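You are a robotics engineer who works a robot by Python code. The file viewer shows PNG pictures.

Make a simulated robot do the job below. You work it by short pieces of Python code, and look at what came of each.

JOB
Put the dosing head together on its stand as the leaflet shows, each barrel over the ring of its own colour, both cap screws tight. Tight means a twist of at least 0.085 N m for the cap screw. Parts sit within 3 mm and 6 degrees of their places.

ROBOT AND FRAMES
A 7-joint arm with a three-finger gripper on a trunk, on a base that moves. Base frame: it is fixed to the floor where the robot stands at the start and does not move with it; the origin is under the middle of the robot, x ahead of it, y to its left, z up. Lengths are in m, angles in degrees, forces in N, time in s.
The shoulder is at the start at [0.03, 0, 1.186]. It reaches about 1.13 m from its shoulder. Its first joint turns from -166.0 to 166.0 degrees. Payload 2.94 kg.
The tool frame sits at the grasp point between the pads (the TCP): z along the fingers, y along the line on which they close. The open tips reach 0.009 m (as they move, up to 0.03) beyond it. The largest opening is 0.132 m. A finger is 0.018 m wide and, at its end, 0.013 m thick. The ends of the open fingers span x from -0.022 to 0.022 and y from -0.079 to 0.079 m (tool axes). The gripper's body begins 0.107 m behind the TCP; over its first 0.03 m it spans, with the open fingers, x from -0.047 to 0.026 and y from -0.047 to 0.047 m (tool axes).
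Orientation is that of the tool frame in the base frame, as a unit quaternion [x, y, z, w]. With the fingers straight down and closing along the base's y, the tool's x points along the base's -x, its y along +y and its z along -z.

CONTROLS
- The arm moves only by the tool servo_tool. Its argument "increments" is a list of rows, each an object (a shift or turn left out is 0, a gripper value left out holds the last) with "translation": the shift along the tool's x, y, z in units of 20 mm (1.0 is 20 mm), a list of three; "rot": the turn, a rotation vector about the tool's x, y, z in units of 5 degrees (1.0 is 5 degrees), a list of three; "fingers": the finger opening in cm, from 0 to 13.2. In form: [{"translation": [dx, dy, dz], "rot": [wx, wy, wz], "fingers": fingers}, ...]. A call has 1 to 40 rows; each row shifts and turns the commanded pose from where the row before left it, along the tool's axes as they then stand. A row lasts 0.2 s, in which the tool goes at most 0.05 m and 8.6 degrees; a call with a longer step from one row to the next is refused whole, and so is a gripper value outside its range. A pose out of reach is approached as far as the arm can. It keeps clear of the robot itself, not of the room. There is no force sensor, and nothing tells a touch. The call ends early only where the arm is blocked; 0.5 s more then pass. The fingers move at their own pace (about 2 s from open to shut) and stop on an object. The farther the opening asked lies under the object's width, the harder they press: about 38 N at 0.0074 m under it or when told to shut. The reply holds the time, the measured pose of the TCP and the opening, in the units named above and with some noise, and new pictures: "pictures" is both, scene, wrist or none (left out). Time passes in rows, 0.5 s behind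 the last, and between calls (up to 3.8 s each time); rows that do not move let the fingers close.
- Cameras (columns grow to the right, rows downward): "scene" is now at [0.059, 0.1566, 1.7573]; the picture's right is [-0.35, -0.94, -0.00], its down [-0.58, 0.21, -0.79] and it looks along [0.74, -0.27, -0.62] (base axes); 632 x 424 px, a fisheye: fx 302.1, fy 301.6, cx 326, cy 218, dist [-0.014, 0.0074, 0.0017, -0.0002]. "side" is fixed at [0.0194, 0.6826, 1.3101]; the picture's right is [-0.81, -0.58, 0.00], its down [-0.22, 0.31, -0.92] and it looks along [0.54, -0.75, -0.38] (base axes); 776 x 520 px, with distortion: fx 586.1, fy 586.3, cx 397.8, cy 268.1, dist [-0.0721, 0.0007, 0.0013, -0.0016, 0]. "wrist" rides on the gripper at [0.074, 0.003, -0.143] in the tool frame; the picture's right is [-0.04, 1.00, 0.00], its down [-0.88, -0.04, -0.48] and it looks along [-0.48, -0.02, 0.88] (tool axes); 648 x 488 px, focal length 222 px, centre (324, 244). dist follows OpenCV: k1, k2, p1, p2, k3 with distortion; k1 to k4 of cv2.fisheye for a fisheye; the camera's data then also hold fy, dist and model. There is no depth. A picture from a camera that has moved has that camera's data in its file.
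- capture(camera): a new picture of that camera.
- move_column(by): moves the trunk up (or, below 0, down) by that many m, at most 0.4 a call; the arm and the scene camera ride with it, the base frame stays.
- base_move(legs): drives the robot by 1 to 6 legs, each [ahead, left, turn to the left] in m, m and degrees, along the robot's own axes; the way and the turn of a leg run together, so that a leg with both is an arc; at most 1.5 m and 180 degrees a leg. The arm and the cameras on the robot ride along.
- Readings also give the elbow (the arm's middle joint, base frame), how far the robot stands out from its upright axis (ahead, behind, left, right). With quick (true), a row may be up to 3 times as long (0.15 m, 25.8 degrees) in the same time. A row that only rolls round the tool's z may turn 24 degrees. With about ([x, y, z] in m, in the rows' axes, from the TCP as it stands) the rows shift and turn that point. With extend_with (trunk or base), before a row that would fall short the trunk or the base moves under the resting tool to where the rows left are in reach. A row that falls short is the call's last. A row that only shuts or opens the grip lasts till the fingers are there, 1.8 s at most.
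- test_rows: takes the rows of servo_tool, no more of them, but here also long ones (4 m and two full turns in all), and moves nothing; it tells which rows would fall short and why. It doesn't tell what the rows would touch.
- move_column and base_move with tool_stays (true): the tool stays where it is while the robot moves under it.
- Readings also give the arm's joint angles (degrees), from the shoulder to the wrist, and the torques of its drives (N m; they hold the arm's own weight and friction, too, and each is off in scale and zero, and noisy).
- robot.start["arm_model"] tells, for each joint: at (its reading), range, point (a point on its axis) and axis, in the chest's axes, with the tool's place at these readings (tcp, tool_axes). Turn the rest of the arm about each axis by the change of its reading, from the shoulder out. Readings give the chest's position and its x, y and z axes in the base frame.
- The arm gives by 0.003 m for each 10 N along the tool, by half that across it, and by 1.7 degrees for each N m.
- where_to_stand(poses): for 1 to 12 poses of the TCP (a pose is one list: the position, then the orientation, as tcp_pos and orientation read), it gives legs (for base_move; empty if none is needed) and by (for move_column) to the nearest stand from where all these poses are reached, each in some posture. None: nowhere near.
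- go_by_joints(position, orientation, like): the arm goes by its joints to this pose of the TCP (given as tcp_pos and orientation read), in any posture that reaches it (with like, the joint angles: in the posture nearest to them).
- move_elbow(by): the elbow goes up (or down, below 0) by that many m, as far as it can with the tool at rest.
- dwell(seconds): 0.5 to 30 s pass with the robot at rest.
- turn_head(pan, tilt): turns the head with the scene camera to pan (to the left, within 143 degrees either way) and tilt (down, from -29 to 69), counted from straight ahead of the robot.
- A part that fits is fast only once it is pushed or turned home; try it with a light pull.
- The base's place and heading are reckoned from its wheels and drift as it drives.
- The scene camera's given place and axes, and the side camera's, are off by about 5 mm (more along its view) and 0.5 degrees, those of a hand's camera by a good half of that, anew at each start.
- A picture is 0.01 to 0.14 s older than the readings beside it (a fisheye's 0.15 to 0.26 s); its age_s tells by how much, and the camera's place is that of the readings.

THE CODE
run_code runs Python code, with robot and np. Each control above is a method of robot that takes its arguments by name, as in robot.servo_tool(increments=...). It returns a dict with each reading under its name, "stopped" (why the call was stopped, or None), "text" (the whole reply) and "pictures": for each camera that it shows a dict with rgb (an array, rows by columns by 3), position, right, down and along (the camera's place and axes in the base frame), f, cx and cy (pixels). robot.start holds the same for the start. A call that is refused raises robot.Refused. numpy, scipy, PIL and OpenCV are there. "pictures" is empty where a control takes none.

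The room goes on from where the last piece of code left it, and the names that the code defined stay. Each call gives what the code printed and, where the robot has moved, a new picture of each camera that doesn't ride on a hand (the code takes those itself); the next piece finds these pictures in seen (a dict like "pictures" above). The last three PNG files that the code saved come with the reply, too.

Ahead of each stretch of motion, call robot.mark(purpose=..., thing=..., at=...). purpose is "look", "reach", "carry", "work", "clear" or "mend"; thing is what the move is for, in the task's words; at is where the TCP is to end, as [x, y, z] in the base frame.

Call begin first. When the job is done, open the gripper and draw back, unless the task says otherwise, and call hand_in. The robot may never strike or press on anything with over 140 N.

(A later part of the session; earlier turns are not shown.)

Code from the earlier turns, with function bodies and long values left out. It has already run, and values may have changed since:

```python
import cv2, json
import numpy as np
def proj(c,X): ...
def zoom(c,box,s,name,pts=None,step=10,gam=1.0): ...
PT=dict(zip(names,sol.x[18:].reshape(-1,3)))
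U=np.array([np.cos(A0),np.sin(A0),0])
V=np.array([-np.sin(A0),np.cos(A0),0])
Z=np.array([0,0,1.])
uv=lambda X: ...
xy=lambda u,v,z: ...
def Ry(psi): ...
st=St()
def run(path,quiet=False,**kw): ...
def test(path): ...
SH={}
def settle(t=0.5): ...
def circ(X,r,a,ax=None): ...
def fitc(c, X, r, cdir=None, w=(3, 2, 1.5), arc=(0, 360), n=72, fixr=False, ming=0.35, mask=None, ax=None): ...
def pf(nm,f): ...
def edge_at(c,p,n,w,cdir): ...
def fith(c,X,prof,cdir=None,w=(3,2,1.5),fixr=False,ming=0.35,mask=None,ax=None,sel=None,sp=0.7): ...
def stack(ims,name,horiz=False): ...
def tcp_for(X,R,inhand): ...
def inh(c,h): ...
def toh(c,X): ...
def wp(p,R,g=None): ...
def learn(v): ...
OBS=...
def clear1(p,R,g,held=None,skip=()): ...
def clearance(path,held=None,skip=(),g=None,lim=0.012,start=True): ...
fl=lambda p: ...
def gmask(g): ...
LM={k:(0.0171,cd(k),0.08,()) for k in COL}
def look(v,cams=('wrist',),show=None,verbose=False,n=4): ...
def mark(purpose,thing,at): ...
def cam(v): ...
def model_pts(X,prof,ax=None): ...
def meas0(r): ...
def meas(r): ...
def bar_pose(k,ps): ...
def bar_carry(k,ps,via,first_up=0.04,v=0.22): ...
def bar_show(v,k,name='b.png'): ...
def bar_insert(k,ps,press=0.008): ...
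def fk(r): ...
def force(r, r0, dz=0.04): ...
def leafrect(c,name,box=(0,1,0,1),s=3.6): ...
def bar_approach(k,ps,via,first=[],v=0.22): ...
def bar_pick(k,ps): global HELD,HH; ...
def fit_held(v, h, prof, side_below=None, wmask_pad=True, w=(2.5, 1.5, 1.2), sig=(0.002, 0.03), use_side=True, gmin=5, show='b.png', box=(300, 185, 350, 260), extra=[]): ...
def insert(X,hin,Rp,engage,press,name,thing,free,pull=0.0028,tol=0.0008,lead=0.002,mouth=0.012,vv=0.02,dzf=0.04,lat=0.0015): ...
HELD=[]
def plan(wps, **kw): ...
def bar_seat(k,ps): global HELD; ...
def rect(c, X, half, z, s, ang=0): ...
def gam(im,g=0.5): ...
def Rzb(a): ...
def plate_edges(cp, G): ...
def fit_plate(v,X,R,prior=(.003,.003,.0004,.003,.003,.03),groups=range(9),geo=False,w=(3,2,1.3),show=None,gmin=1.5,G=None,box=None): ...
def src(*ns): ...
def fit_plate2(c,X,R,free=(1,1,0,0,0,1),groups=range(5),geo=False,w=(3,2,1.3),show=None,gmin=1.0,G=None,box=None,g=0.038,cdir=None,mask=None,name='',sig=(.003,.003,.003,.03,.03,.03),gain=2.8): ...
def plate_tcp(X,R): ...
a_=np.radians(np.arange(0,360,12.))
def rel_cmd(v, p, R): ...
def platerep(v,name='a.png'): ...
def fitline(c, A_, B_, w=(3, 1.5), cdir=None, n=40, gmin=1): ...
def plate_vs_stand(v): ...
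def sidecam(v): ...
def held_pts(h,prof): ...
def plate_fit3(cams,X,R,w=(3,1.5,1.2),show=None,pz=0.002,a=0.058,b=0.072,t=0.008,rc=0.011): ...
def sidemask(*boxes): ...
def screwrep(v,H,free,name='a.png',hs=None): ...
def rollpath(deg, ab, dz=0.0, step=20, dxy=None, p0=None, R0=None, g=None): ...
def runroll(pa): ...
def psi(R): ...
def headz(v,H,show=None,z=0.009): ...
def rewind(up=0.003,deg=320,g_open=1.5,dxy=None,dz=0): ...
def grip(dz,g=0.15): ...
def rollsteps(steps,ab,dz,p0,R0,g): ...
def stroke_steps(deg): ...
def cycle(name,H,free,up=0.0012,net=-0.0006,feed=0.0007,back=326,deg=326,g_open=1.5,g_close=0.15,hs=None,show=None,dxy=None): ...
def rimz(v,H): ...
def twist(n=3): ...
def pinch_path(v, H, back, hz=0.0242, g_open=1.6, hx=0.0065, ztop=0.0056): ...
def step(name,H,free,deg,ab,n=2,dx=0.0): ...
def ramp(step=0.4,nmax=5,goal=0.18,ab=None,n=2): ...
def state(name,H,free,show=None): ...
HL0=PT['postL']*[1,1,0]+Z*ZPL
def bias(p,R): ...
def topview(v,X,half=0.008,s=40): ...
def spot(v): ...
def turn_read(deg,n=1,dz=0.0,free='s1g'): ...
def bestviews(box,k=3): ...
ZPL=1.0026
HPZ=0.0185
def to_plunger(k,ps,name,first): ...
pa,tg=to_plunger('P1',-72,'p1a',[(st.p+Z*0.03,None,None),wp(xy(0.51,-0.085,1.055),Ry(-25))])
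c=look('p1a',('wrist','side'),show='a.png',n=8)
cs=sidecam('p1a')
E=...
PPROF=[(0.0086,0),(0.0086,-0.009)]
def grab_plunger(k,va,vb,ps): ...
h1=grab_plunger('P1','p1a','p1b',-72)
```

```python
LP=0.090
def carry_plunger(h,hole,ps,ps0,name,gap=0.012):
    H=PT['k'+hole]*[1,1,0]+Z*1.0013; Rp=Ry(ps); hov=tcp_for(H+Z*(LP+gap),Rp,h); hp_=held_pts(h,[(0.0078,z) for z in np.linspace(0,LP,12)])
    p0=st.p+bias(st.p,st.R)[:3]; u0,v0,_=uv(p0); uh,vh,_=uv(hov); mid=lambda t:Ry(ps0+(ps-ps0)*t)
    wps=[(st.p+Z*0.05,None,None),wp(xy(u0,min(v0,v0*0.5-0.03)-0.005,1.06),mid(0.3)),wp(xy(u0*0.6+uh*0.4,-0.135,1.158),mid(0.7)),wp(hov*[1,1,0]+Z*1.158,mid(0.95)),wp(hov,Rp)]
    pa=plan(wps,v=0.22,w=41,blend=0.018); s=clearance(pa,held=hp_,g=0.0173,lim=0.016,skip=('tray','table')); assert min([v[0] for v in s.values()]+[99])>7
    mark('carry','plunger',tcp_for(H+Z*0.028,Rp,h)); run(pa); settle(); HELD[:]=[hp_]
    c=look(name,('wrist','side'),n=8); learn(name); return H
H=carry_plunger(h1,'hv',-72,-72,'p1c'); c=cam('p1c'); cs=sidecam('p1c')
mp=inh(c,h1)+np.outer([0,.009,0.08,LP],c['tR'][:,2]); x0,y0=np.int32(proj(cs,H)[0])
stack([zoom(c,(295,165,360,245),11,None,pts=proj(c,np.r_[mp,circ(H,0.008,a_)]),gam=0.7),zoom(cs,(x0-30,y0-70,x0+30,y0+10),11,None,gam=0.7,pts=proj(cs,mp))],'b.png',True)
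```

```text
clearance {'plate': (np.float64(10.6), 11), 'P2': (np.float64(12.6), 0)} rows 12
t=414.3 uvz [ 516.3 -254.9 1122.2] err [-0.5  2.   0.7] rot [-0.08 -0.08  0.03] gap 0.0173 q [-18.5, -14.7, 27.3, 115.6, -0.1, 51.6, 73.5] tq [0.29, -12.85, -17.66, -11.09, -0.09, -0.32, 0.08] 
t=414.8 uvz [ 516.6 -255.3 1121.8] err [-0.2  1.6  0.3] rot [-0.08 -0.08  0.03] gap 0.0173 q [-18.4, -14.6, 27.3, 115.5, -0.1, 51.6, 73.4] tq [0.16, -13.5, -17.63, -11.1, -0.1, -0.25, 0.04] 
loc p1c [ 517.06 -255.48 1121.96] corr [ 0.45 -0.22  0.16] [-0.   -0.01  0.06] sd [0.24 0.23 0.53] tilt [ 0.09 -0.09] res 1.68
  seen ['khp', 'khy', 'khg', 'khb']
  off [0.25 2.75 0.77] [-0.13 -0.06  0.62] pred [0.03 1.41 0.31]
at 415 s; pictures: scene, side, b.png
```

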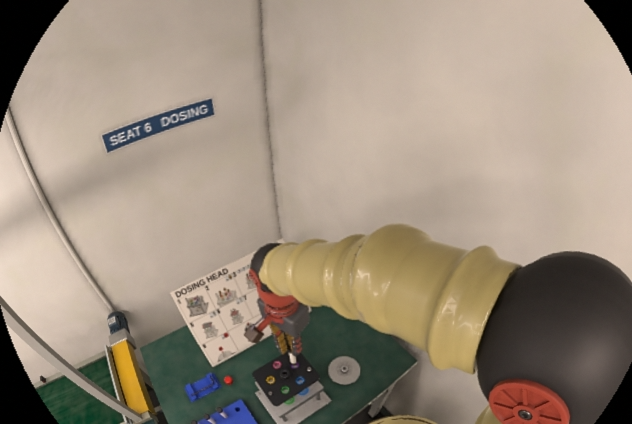

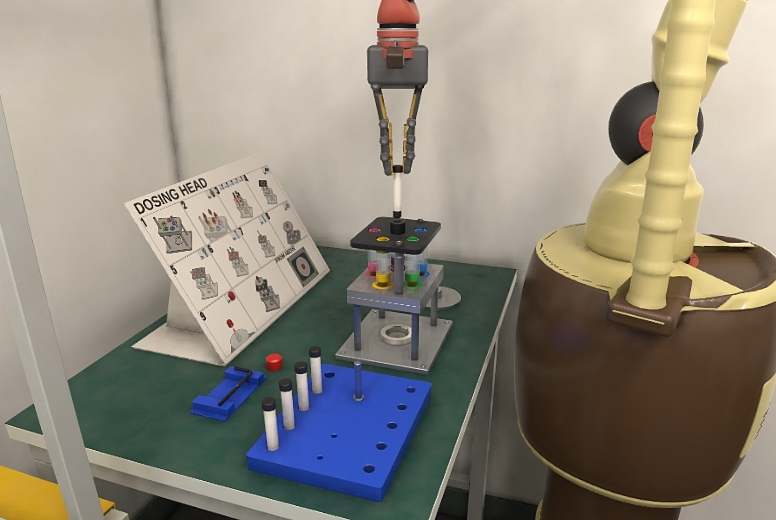

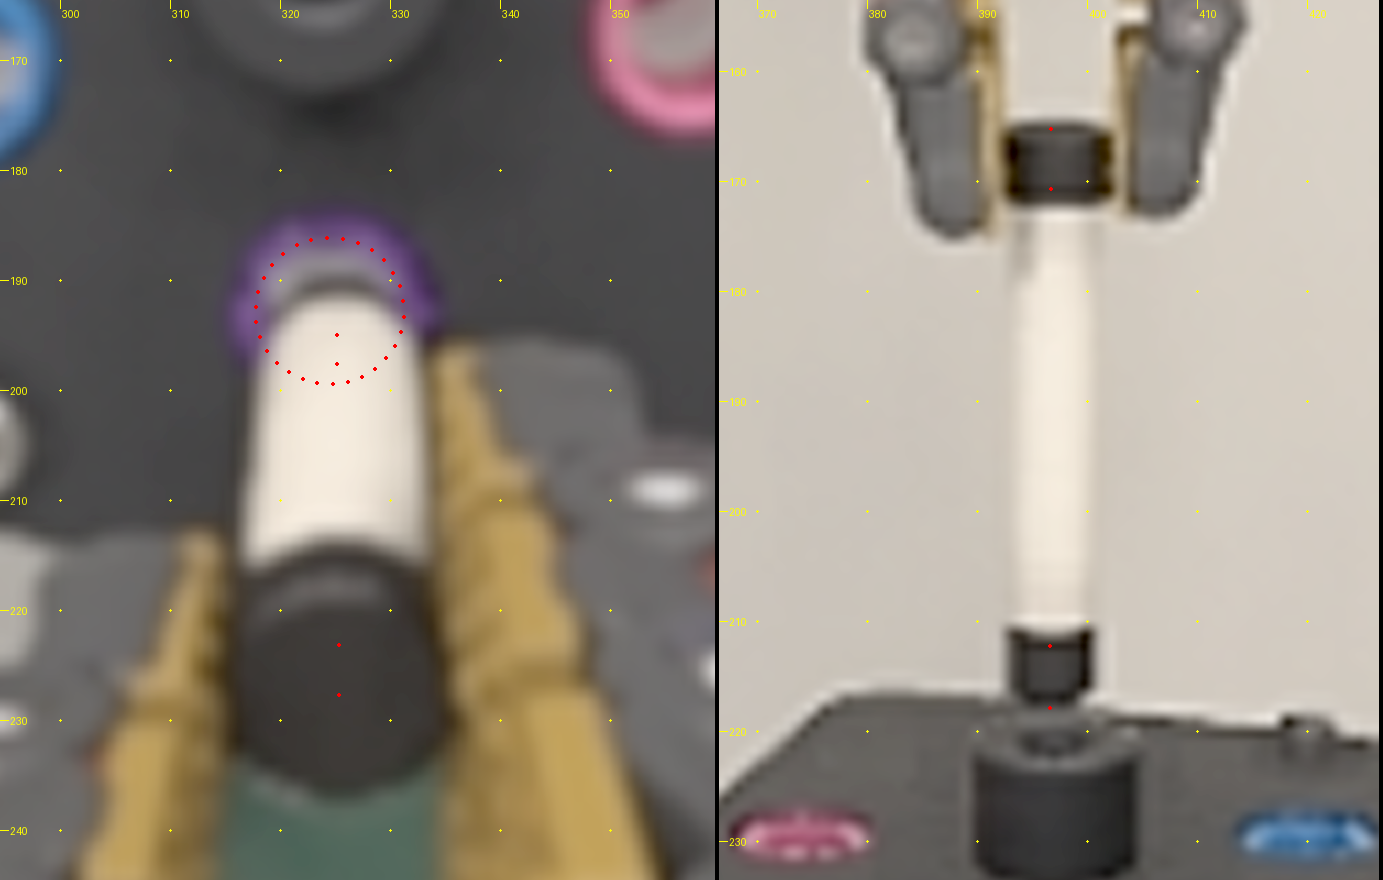

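```python
LP=0.088; PB=[(0.0072,0.012),(0.0072,0.074)]
def foot_fit(v,h,use_side=True,show='b.png'):
    # straight sides of the white body in the wrist picture (y) and the head's and the body's ends (x), side picture as a check
    c=cam(v); out=[]
    ds=np.linspace(0.025,0.068,20); P=inh(c,h)+np.outer(ds,c['tR'][:,2]); ey=c['tR'][:,1]; ex=c['tR'][:,0]; off=[]
    for s in (1,-1):
        p=proj(c,P+s*ey*0.0072); n=proj(c,P+s*ey*0.0082)-p; sc=np.linalg.norm(n,axis=1); n/=sc[:,None]; e,g,ok=edge_at(c,p,n,2.2,(-1,-1,-1)); off.append(np.sum((e-p)*n,1)/sc)
    cy=(off[0]-off[1])/2; k=np.polyfit(ds,cy,1); print('wrist: y offset top %.2f foot %.2f r %.2f'%(np.polyval(k,0.005),np.polyval(k,LP),7.2+np.mean(off)))
    yt,yf=np.polyval(k,0.005),np.polyval(k,LP)
    f=fitc(c,inh(c,h+[0,0,0.0755]),0.0072,(-1,-1,-1),w=(2.5,1.5),arc=[(psi(c['tR'])+180-55,psi(c['tR'])+180+55)],fixr=True,n=144); e=toh(c,f['X'])-h; print('wrist: end of the white body',np.round(e*1000,2),f['n'],round(f['rms'],2))
    cs=sidecam(v); ds2=np.r_[np.linspace(0.0765,0.084,6)]; res=[]
    for dd,r_,cd in ((ds2,0.007,(1,1,1)),(np.linspace(0.02,0.07,15),0.0072,(-1,-1,-1))):
        P=inh(c,h)+np.outer(dd,c['tR'][:,2]); vd=P[0]-cs['position']; rt=np.cross(vd,Z); rt/=np.linalg.norm(rt); off=[]
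        for s in (1,-1):
            p=proj(cs,P+s*rt*r_); n=proj(cs,P+s*rt*(r_+.001))-p; sc=np.linalg.norm(n,axis=1); n/=sc[:,None]; e_,g,ok=edge_at(cs,p,n,2,cd); off.append(np.sum((e_-p)*n,1)/sc)
        res.append((off[0]-off[1])/2)
    print('side: right offset seal %.2f, body top %.2f bottom %.2f'%(np.median(res[0]),res[1][:4].mean(),res[1][-4:].mean()),'right in tool',np.round(rt@c['tR'],2))
    return np.array([h[0]+e[0]*LP/0.0755,h[1]+np.clip(yf,-2,2)*1e-3*0.5+e[1]*0.5,h[2]+LP])
def neck_fit(v,hole):
    c=cam(v); k='k'+hole; ps=psi(c['tR']); f=fitc(c,PT[k],0.0099,LM[k][1],w=(2.5,1.5),arc=[(ps+180-100,ps+180+100)],fixr=False,n=144); print('neck',np.round(uv(f['X']-PT[k])*1000,2),'r %.2f'%(f['r']*1000),f['n'],round(f['rms'],2),'vs ring',np.round(uv(f['X']-PT[hole])[:2]*1000,2)); return f
ft=foot_fit('p1c',h1); fn=neck_fit('p1c','hv'); print(ft*1000,uv(inh(c,ft)-fn['X'])*1000)
for k in ('hp','hy','hg','hb'):
    f=fitc(c,PT['k'+k],0.0099,LM['k'+k][1],w=(2.5,1.5)); print(k,np.round(uv(f['X']-PT[k])[:2]*1000,2),np.round(uv(PT['k'+k]-PT[k])[:2]*1000,2),round(f['r']*1000,2))
print(proj(cs,c['tp']-np.outer([0,0.1,0.2],c['tR'][:,2])))
zoom(cs,(360,0,440,180),7,'a.png',pts=proj(cs,c['tp']-np.outer(np.linspace(0,0.25,26),c['tR'][:,2])))
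```

```text
wrist: y offset top -0.56 foot 0.34 r 7.41
wrist: end of the white body [ 0.6  0.3 75.5] 44 0.04
side: right offset seal 0.02, body top 0.45 bottom 0.05 right in tool [ 0. -1. -0.]
neck [ 0.04 -0.09  0.  ] r 10.10 67 0.19 vs ring [-0.27  0.25]
[  1.7641   0.5752 106.1983] [ 0.4475  2.033  14.5605]
hp [0.02 0.71] [-0.04  0.92] 10.07
hy [-0.68  0.95] [-0.44  1.15] 9.9
hg [-0.68 -0.26] [-0.85 -1.1 ] 9.9
hb [-0.31  0.38] [-0.23  0.29] 10.03
[[396.8931 154.109 ]
 [397.0091  90.8124]
 [397.1092  23.0779]]
at 415 s; pictures: a.png
```

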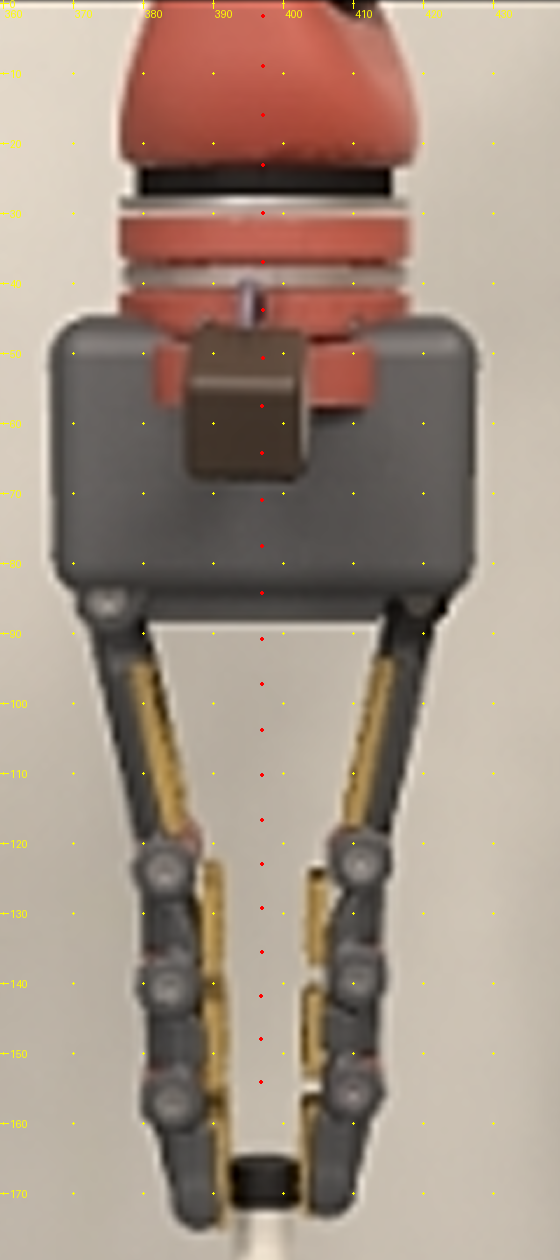

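```python
def enter_plunger(vc,ft,N,ps,name):
    c=cam(vc); Rp=Ry(ps); ax=ft-hcur; ax/=np.linalg.norm(ax)
    tg=tcp_for(N*[1,1,0]+Z*(1.0013-0.009),Rp,ft); q,Q=rel_cmd(vc,tg,Rp); q1,Q1,_=wp(tg,Rp); q=(q+q1)/2
    mark('work','plunger',tg-Z*0.048); run(plan([(q+Z*0.012,Q1,None),(q,Q1,None)],v=0.022,blend=0.002))
    c=look(name,('wrist','side'),n=4); e=uv(inh(c,ft)-N*[1,1,0]-Z*1.0013); F=force(st.last,SH[vc]['r']); print('foot - mouth',e*1000,'force',F); return c,e,F
hcur=h1; ft=np.array([0.00155,0.00045,h1[2]+LP]); N=fn['X']
c,e,F=enter_plunger('p1c',ft,N,-72,'p1d')
assert e[2]<-0.006 and F[2]<12
side=(hcur-ft)*[1,1,0]; run(plan([(st.p-Z*(1.0013+e[2]-0.952)-st.R@side*0.7-(e[0]*U+e[1]*V)*0.5,None,None)],v=0.05))
def plrep(name,N,free,show=None):
    c=look(name,('wrist','side'),n=4); top=inh(c,hcur); F=force(st.last,SH[free]['r']); print('  top',np.round(uv(top-N*[1,1,0])*1000,2),'foot z %.2f'%((top[2]-LP)*1000),'force',F)
    if show: stack([zoom(c,(295,185,360,255),11,None,gam=0.7),zoom(sidecam(name),(350,185,440,295),7,None,gam=0.7)],show,True)
    return top[2],F
z,F=plrep('p1e',N,'p1c','a.png')
```

```text
t=416.7 uvz [ 517.2 -258.2 1097.8] err [ 0.3 -0.5 -0.6] rot [-0.08 -0.08  0.03] gap 0.0173 q [-18.0, -13.5, 29.0, 116.1, 0.0, 48.2, 72.9] tq [-0.1, -13.2, -18.0, -11.31, -0.1, -0.23, 0.07] 
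loc p1d [ 517.09 -258.46 1098.08] corr [-0.08 -0.3   0.28] [-0.    0.01  0.05] sd [0.2  0.19 0.52] tilt [ 0.07 -0.08] res 1.86
  seen ['khp', 'khy', 'khg', 'khb']
foot - mouth [ 0.3901 -1.1795 -9.4159] force [ 0.  -0.1 -0.4]
t=418.3 uvz [ 517.9 -257.5 1059.4] err [ 1.2 -0.7  1. ] rot [-0.09 -0.14  0.04] gap 0.0173 q [-18.1, -11.4, 31.9, 116.7, 0.0, 42.7, 73.1] tq [0.31, -14.14, -18.04, -10.38, -0.03, -0.18, 0.09] 
loc p1e [ 517.1  -257.1  1059.25] corr [-0.78  0.45 -0.15] [0.01 0.01 0.07] sd [0.19 0.16 0.47] tilt [ 0.07 -0.07] res 2.34
  seen ['khp', 'khy', 'khg', 'khb']
  top [   0.25   -0.21 1041.05] foot z 953.05 force [ 0.4 -0.2 -0.5]
at 418 s; pictures: scene, side, a.png
```

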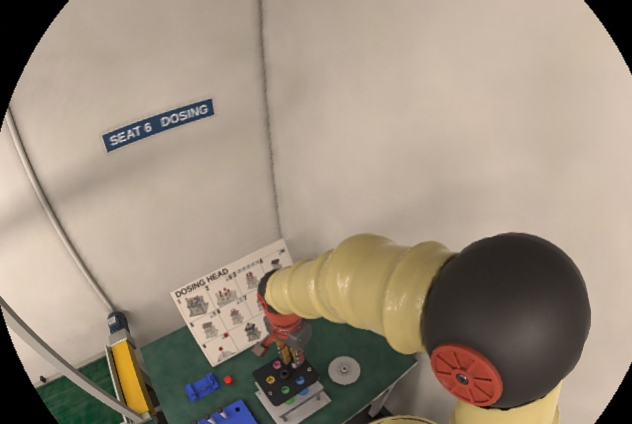

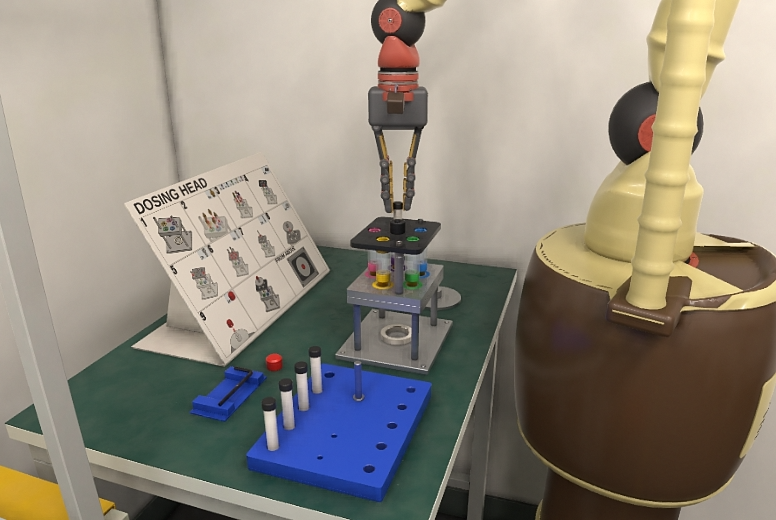

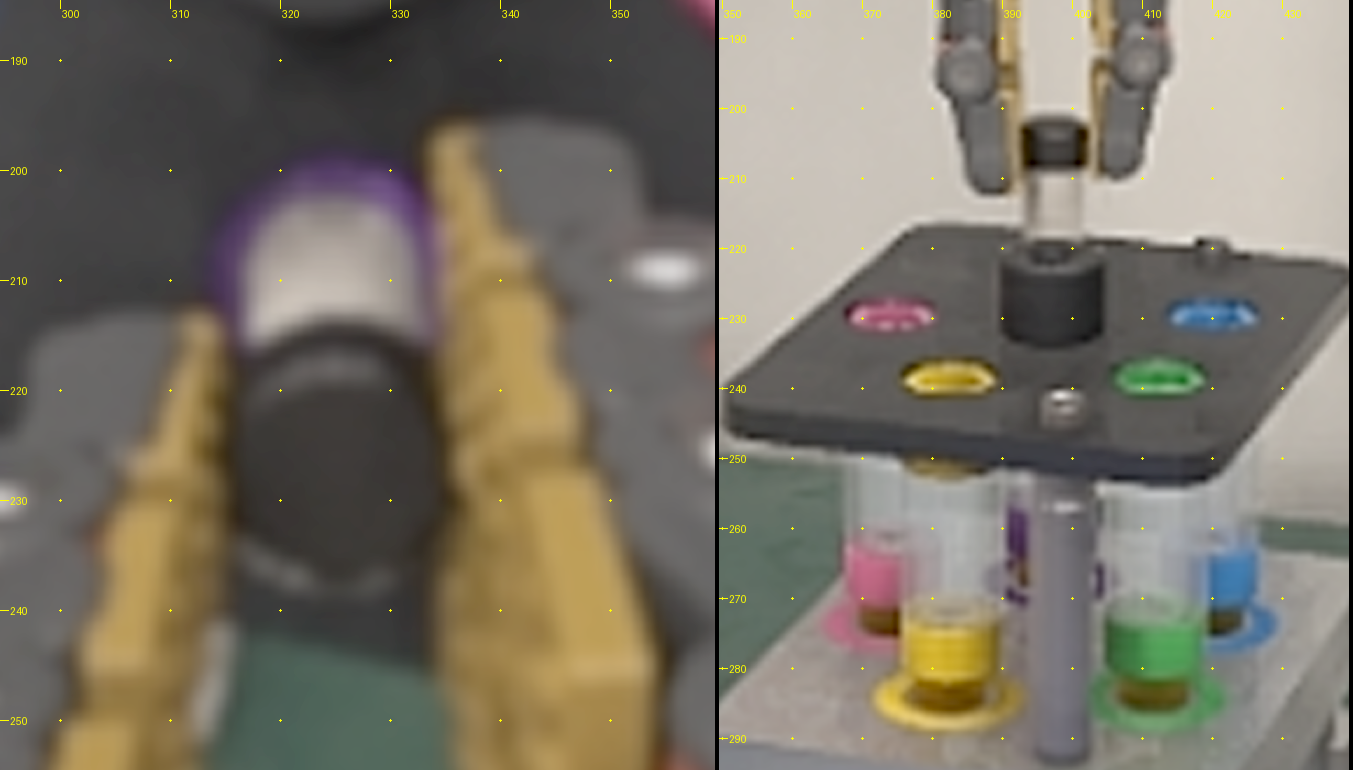

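```python
run(plan([(st.p-Z*0.016,None,None)],v=0.025)); z,F=plrep('p1f',N,'p1c','a.png')
```

```text
t=419.9 uvz [ 518.2 -257.5 1049.6] err [ 1.5 -0.6  7.2] rot [ 0.15 -0.24 -0.2 ] gap 0.0173 q [-17.9, -10.5, 32.5, 116.4, 0.3, 41.4, 72.7] tq [0.51, -8.26, -10.89, -5.02, -0.46, -0.72, 0.07] 
loc p1f [ 518.67 -257.46 1050.32] corr [0.47 0.08 0.72] [0.01 0.   0.11] sd [0.17 0.17 0.55] tilt [0.16 0.17] res 2.39
  seen ['khp', 'khy', 'khg', 'khb']
  top [   1.85   -0.49 1032.13] foot z 944.13 force [-1.1  1.6 17.8]
at 420 s; pictures: scene, side, a.png
```

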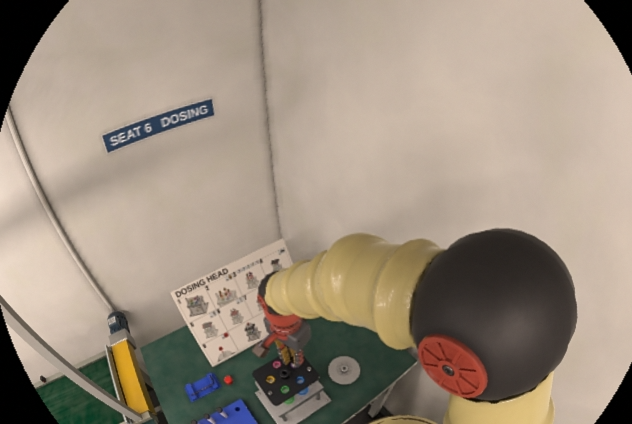

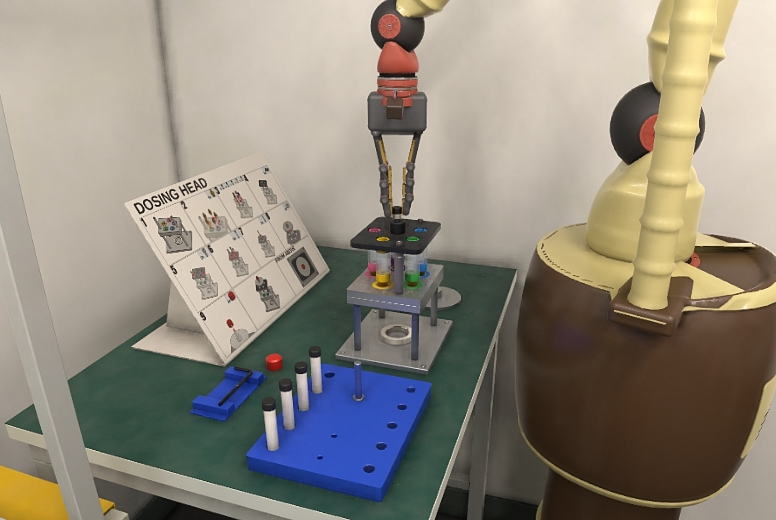

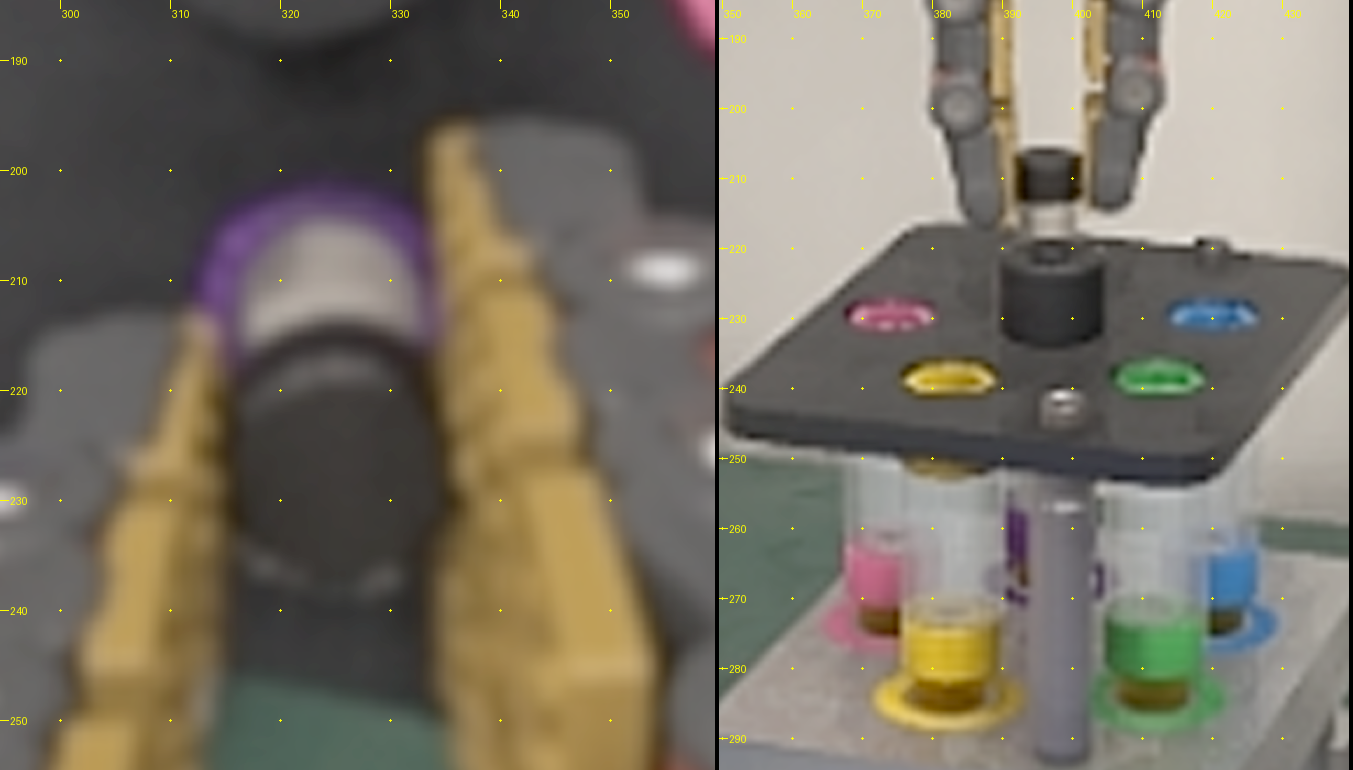

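```python
run(plan([(st.p-Z*0.005-U*0.001,None,None)],v=0.03)); z1,F=plrep('p1g',N,'p1c')
run(plan([(st.p+Z*(0.012+0.003),None,None)],v=0.04)); z2,F=plrep('p1h',N,'p1c','a.png'); print('rose',(z2-z1)*1000)
```

```text
t=420.3 uvz [ 518.4 -257.8 1048.3] err [ 2.7 -0.9 10.9] rot [-0.01 -0.57 -0.1 ] gap 0.0166 q [-18.0, -10.5, 32.7, 116.5, 0.1, 40.8, 73.0] tq [-0.02, -5.15, -7.82, -2.8, -0.44, -0.6, 0.03] 
loc p1g [ 518.85 -257.57 1049.01] corr [0.42 0.26 0.71] [ 0.02 -0.    0.06] sd [0.15 0.16 0.5 ] tilt [0.49 0.02] res 2.37
  seen ['khp', 'khy', 'khg', 'khb']
  top [   2.14   -0.65 1030.81] foot z 942.81 force [-0.9  1.3 25. ]
t=421.5 uvz [ 516.3 -256.1 1051.9] err [ 0.6  0.8 -0.5] rot [ 0.07 -0.31  0.05] gap 0.0166 q [-18.1, -11.3, 32.4, 117.0, 0.1, 41.5, 73.0] tq [-0.36, -14.57, -17.69, -8.99, -0.34, 0.21, 0.13] 
loc p1h [ 516.95 -257.47 1051.77] corr [ 0.61 -1.35 -0.13] [-0.01 -0.    0.05] sd [0.19 0.15 0.46] tilt [0.25 0.08] res 2.17
  seen ['khp', 'khy', 'khg', 'khb']
  top [   0.16   -0.54 1033.57] foot z 945.57 force [ 1.9  0.8 -0.6]
rose 2.7575877193604104
at 422 s; pictures: scene, side, a.png
```

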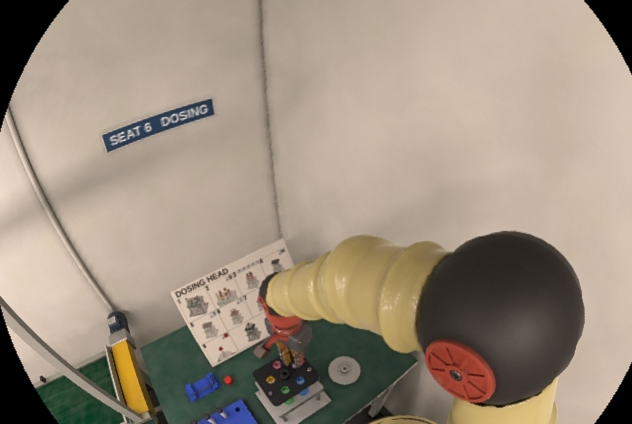

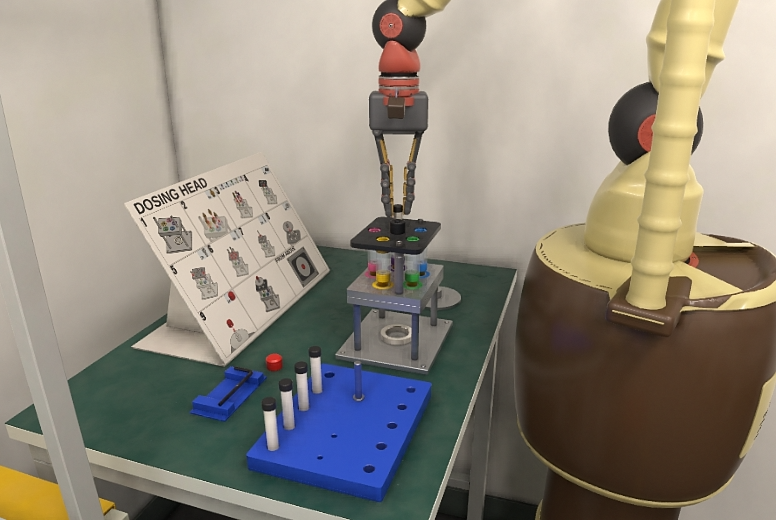

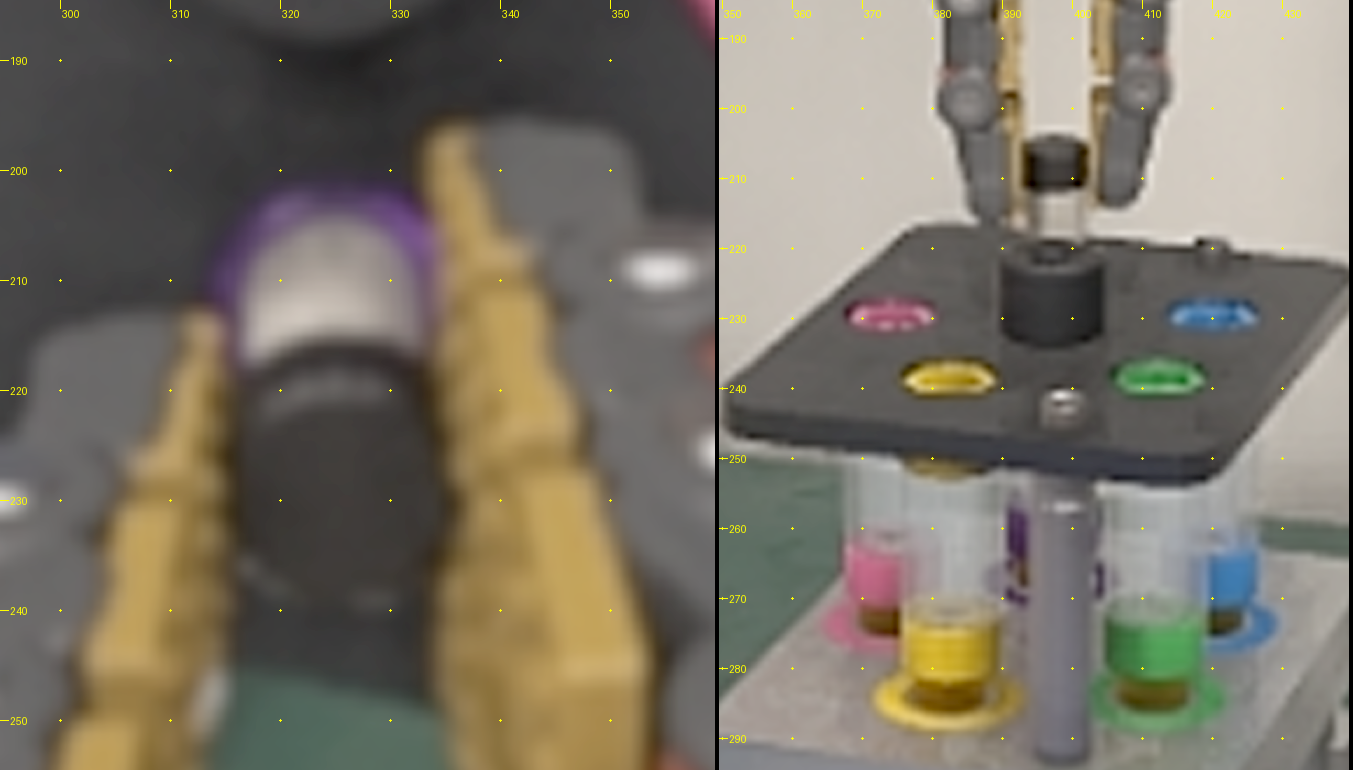

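```python
def headtop_side(v,X):
    cs=sidecam(v); p=proj(cs,X)[0]; P=np.array([[p[0]+dx,p[1]-1.2] for dx in (-1,0,1)]); e,g,ok=edge_at(cs,P,np.tile([0,-1.],(3,1)),3,(1,1,1)); return round(float(e[:,1].mean()),2)
print([(v,headtop_side(v,N*[1,1,0]+Z*1.033)) for v in ('p1f','p1g','p1h')])
ZPT=1.0321
def leave_plunger(hole,N,dz,g=2.6):
    # ease off, open; the plunger stays
    p=st.p+Z*dz; mark('clear','plunger',p+Z*0.03); run([(p,st.R,st.g),(p,st.R,g),(p,st.R,g)],quiet=True); HELD[:]=[]
    OBS['pl'+hole]=('c',N,0.0095,ZPL,ZPT); LM.pop('k'+hole,None)
mark('work','plunger',inh(cam('p1h'),[0,0,0.003])); run(plan([(st.p-Z*0.0045,None,None)],v=0.025),quiet=True)
leave_plunger('hv',N,0.001,2.8)
pa,tg=to_plunger('P2',-60,'p2a',[(st.p+Z*0.035,None,None),wp(xy(0.54,-0.13,1.08),Ry(-68)),wp(xy(0.556,-0.04,1.03),Ry(-63))])
mark('reach','plunger',tg); run(pa); settle(); c=look('p2a',('wrist','side'),n=8); learn('p2a'); print('head top of the first',headtop_side('p2a',N*[1,1,0]+Z*1.033))
h2=grab_plunger('P2','p2a','p2b',-60)
```

```text
[('p1f', 205.5), ('p1g', 205.47), ('p1h', 203.59)]
  clearance {'plhv': (np.float64(3.6), 0), 'P2': (np.float64(9.2), 10), 'platehub': (np.float64(9.3), 0), 'P3': (np.float64(11.0), 10)} rows 11
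t=425.9 uvz [558.5  -7.6 926.2] err [ 0.9 -0.8 -1.4] rot [-0.09  0.07 -0.02] gap 0.0285 q [-48.1, 11.5, 36.9, 99.7, 0.1, 31.7, 91.0] tq [0.37, -24.27, -20.58, -8.2, -0.06, -0.33, 0.06] 
t=426.4 uvz [558.6  -7.8 926.1] err [ 1.  -0.9 -1.5] rot [ 0.07  0.09 -0.02] gap 0.0285 q [-48.1, 11.5, 36.9, 99.7, 0.1, 31.6, 90.9] tq [0.2, -23.54, -20.55, -8.15, -0.12, -0.37, 0.04] 
loc p2a [558.16  -7.56 925.64] corr [-0.44  0.19 -0.46] [ 0.01 -0.05 -0.02] sd [0.3  0.27 0.57] tilt [-0.04  0.08] res 1.28
  seen ['sp', 'Th1', 'Th2', 'Th3']
  off [-0.65  1.39 -1.6 ] [-0.06  0.22  0.41] pred [-1.18  2.09  0.31]
head top of the first 205.5
P2 [559.    -6.58 890.05] r=8.42 rms=0.15 n=82 px=[326.49 220.  ]
  clearance {'P2': (np.float64(5.4), 2)} rows 4
t=428.8 uvz [557.6  -7.6 909.4] err [-0.9 -1.   0.4] rot [ 0.07  0.09 -0.02] gap 0.0168 q [-48.1, 13.1, 37.7, 98.9, 0.1, 30.0, 91.0] tq [-0.34, -24.33, -20.92, -7.94, -0.12, -0.27, 0.06] 
loc p2b [558.53  -7.48 908.96] corr [ 0.95  0.17 -0.44] [ 0.04 -0.12 -0.08] sd [0.24 0.26 0.56] tilt [0.03 0.11] res 0.52
  seen ['sp', 'Th1', 'Th2', 'Th3']
held [558.82  -7.18 890.05] r=8.60 rms=0.25 n=51 px=[325.59 228.52]
in hand [ 0.0874  0.3737 18.9074] was [ 0.5224  0.8299 18.9087] force [ 0.6 -0.1 -1.3]
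at 429 s; pictures: scene, side, a.png
```

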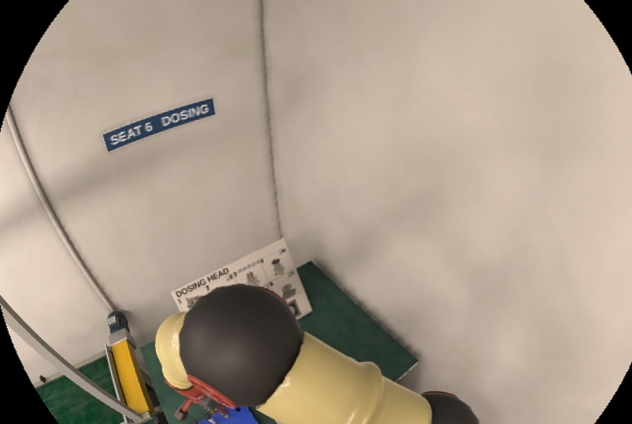

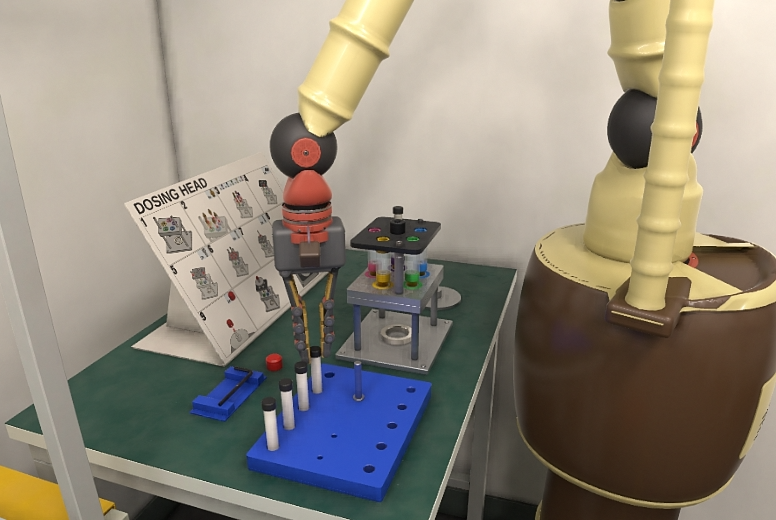

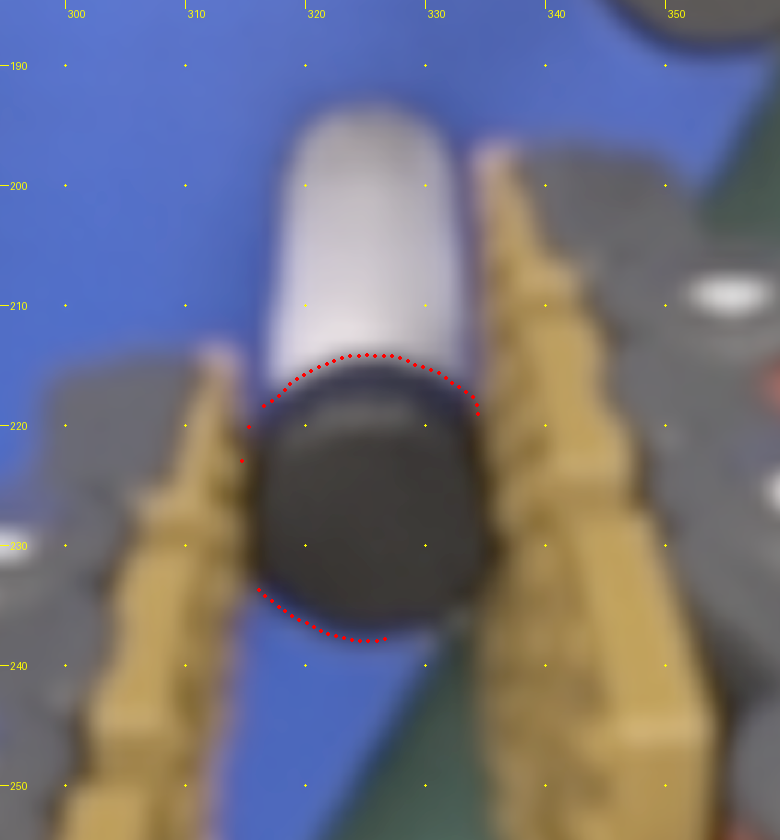

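```python
sv=dict(OBS)
for hole in ('hp','hb','hy','hg'):
    N_=PT['k'+hole]*[1,1,0]; row=[]
    for ps in range(-105,76,15):
        d=clear1(tcp_for(N_+Z*(ZPT-0.002),Ry(ps),[0,0.0003,0.0185]),Ry(ps),0.027); d.pop('plate'); row.append((ps,round(min(d.values())*1000,1)))
    print(hole,[(a,float(b)) for a,b in row]); OBS['pl'+hole]=('c',N_,0.0095,ZPL,ZPT)
OBS.clear(); OBS.update(sv)
```

```text
hp [(-105, -1.2), (-90, 0.2), (-75, -0.9), (-60, 0.1), (-45, 5.7), (-30, 6.4), (-15, 5.1), (0, 9.3), (15, 4.3), (30, 0.1), (45, -4.4), (60, -4.4), (75, -0.8)]
hb [(-105, -4.0), (-90, -4.4), (-75, -1.7), (-60, 0.6), (-45, 0.3), (-30, -2.7), (-15, -4.4), (0, -2.5), (15, 2.5), (30, 7.1), (45, 5.6), (60, 4.9), (75, 5.9)]
hy [(-105, 1.7), (-90, 5.5), (-75, 11.3), (-60, 6.3), (-45, 0.9), (-30, 0.1), (-15, 1.2), (0, -0.3), (15, 1.9), (30, 6.2), (45, 5.8), (60, 5.2), (75, 9.4)]
hg [(-105, -1.3), (-90, -4.4), (-75, -4.4), (-60, 1.0), (-45, 3.6), (-30, 1.7), (-15, 3.2), (0, 4.7), (15, 3.4), (30, -0.4), (45, -0.4), (60, 0.2), (75, -1.2)]
at 429 s; pictures: none, as the robot has not moved
```

```python
def place_plunger(h,hole,ps,ps0,nm):
    global hcur
    hcur=h; carry_plunger(h,hole,ps,ps0,nm+'c',gap=0.010); c=cam(nm+'c')
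    ft=foot_fit(nm+'c',h); ft[0]-=0.0002; fn=neck_fit(nm+'c',hole); N=fn['X']; print('foot in hand',ft*1000,'foot - neck',uv(inh(c,ft)-N)*1000)
    mp=np.array([inh(c,h),inh(c,ft)]); cs=sidecam(nm+'c'); x0,y0=np.int32(proj(cs,N)[0])
    stack([zoom(c,(295,165,360,245),10,None,pts=proj(c,np.r_[mp,circ(N,0.0099,a_)]),gam=0.7),zoom(cs,(x0-30,y0-70,x0+30,y0+10),10,None,gam=0.7,pts=proj(cs,mp))],'b.png',True)
    assert np.linalg.norm((ft-h)[:2])<0.003 and np.linalg.norm(N-PT['k'+hole])<0.0015 and fn['n']>35
    c,e,F=enter_plunger(nm+'c',ft,N,ps,nm+'d'); assert e[2]<-0.006 and F[2]<8
    side=(h-ft)*[1,1,0]; q=st.p-Z*(1.0013+e[2]-0.9441)-st.R@side*0.7-(e[0]*U+e[1]*V)*0.5
    pa=plan([(q+Z*0.006,None,None)],v=0.06); pa+=plan([(q-Z*0.005,None,None)],v=0.025,p0=pa[-1][0],ease=False); run(pa)
    z,F=plrep(nm+'e',N,nm+'c','a.png'); assert abs(z-ZPT)<0.0013 and F[2]>4
    return N,F
N2,F=place_plunger(h2,'hp',-5,-60,'p2')
```

```text
clearance {'P3': (np.float64(8.2), 0), 'plate': (np.float64(8.6), 11)} rows 12
t=431.7 uvz [ 544.3 -218.9 1117.5] err [-0.3 -1.5 -0.7] rot [-0.25 -0.07  0.06] gap 0.0168 q [-23.5, -10.9, 27.7, 111.3, -0.3, 51.7, 11.5] tq [0.25, -14.87, -18.3, -11.06, -0.06, -0.29, 0.06] 
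t=432.2 uvz [ 544.9 -218.8 1117.2] err [ 0.2 -1.3 -1. ] rot [-0.36 -0.04 -0.06] gap 0.0168 q [-23.5, -10.8, 27.7, 111.2, -0.3, 51.7, 11.6] tq [0.6, -15.55, -18.82, -10.85, -0.07, -0.22, 0.07] 
loc p2c [ 544.64 -218.84 1117.61] corr [-0.23 -0.09  0.41] [ 0.04  0.07 -0.07] sd [0.22 0.28 0.4 ] tilt [-0.02 -0.32] res 1.11
  seen ['sp', 'dtop', 'Th1', 'Th2', 'Th3', 'Th5', 'Th4', 'khy', 'khg', 'khb']
  off [-0.01  0.52 -0.06] [-0.39  0.08  0.34] pred [-0.    1.94  0.54]
wrist: y offset top -0.25 foot 0.21 r 7.52
wrist: end of the white body [-0.11  0.35 75.5 ] 44 0.1
side: right offset seal 0.35, body top 0.09 bottom 0.18 right in tool [ 0.9  -0.43  0.  ]
neck [-0.33 -0.51  0.  ] r 10.09 80 0.23 vs ring [-0.37  0.41]
foot in hand [ -0.2356   0.6513 106.9074] foot - neck [ 0.6432 -1.2647  9.5003]
t=433.6 uvz [ 544.  -218.3 1100.1] err [ 0.  -0.3  0.8] rot [-0.14 -0.09 -0.06] gap 0.0168 q [-23.6, -10.3, 29.0, 111.9, 0.1, 49.1, 11.4] tq [0.35, -15.21, -18.56, -10.66, 0.05, -0.24, 0.04] 
loc p2d [ 543.48 -217.34 1100.27] corr [-0.49  0.92  0.17] [ 0.12 -0.05 -0.08] sd [0.19 0.28 0.37] tilt [ 0.14 -0.02] res 1.24
  seen ['sp', 'dtop', 'Th1', 'Th2', 'Th3', 'Th5', 'Th4', 'khy', 'khg', 'khb']
foot - mouth [-0.205   0.8032 -7.933 ] force [-0.  -0.5  0.7]
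t=435.7 uvz [ 545.7 -216.6 1050.7] err [1.2 1.4 5.6] rot [0.22 0.13 0.05] gap 0.0168 q [-23.5, -7.0, 32.3, 111.9, 0.3, 42.8, 11.2] tq [-0.58, -9.93, -12.84, -6.54, 0.05, -0.79, 0.13] 
loc p2e [ 545.11 -217.16 1050.6 ] corr [-0.54 -0.57 -0.1 ] [-0.12 -0.02 -0.18] sd [0.15 0.22 0.38] tilt [-0.16  0.15] res 1.54
  seen ['sp', 'dtop', 'Th1', 'Th2', 'Th3', 'Th5', 'Th4', 'khy', 'khg', 'khb']
  top [   0.76    0.82 1031.69] foot z 943.69 force [-1.6 -1.2 15.4]
at 436 s; pictures: scene, side, b.png, a.png
```

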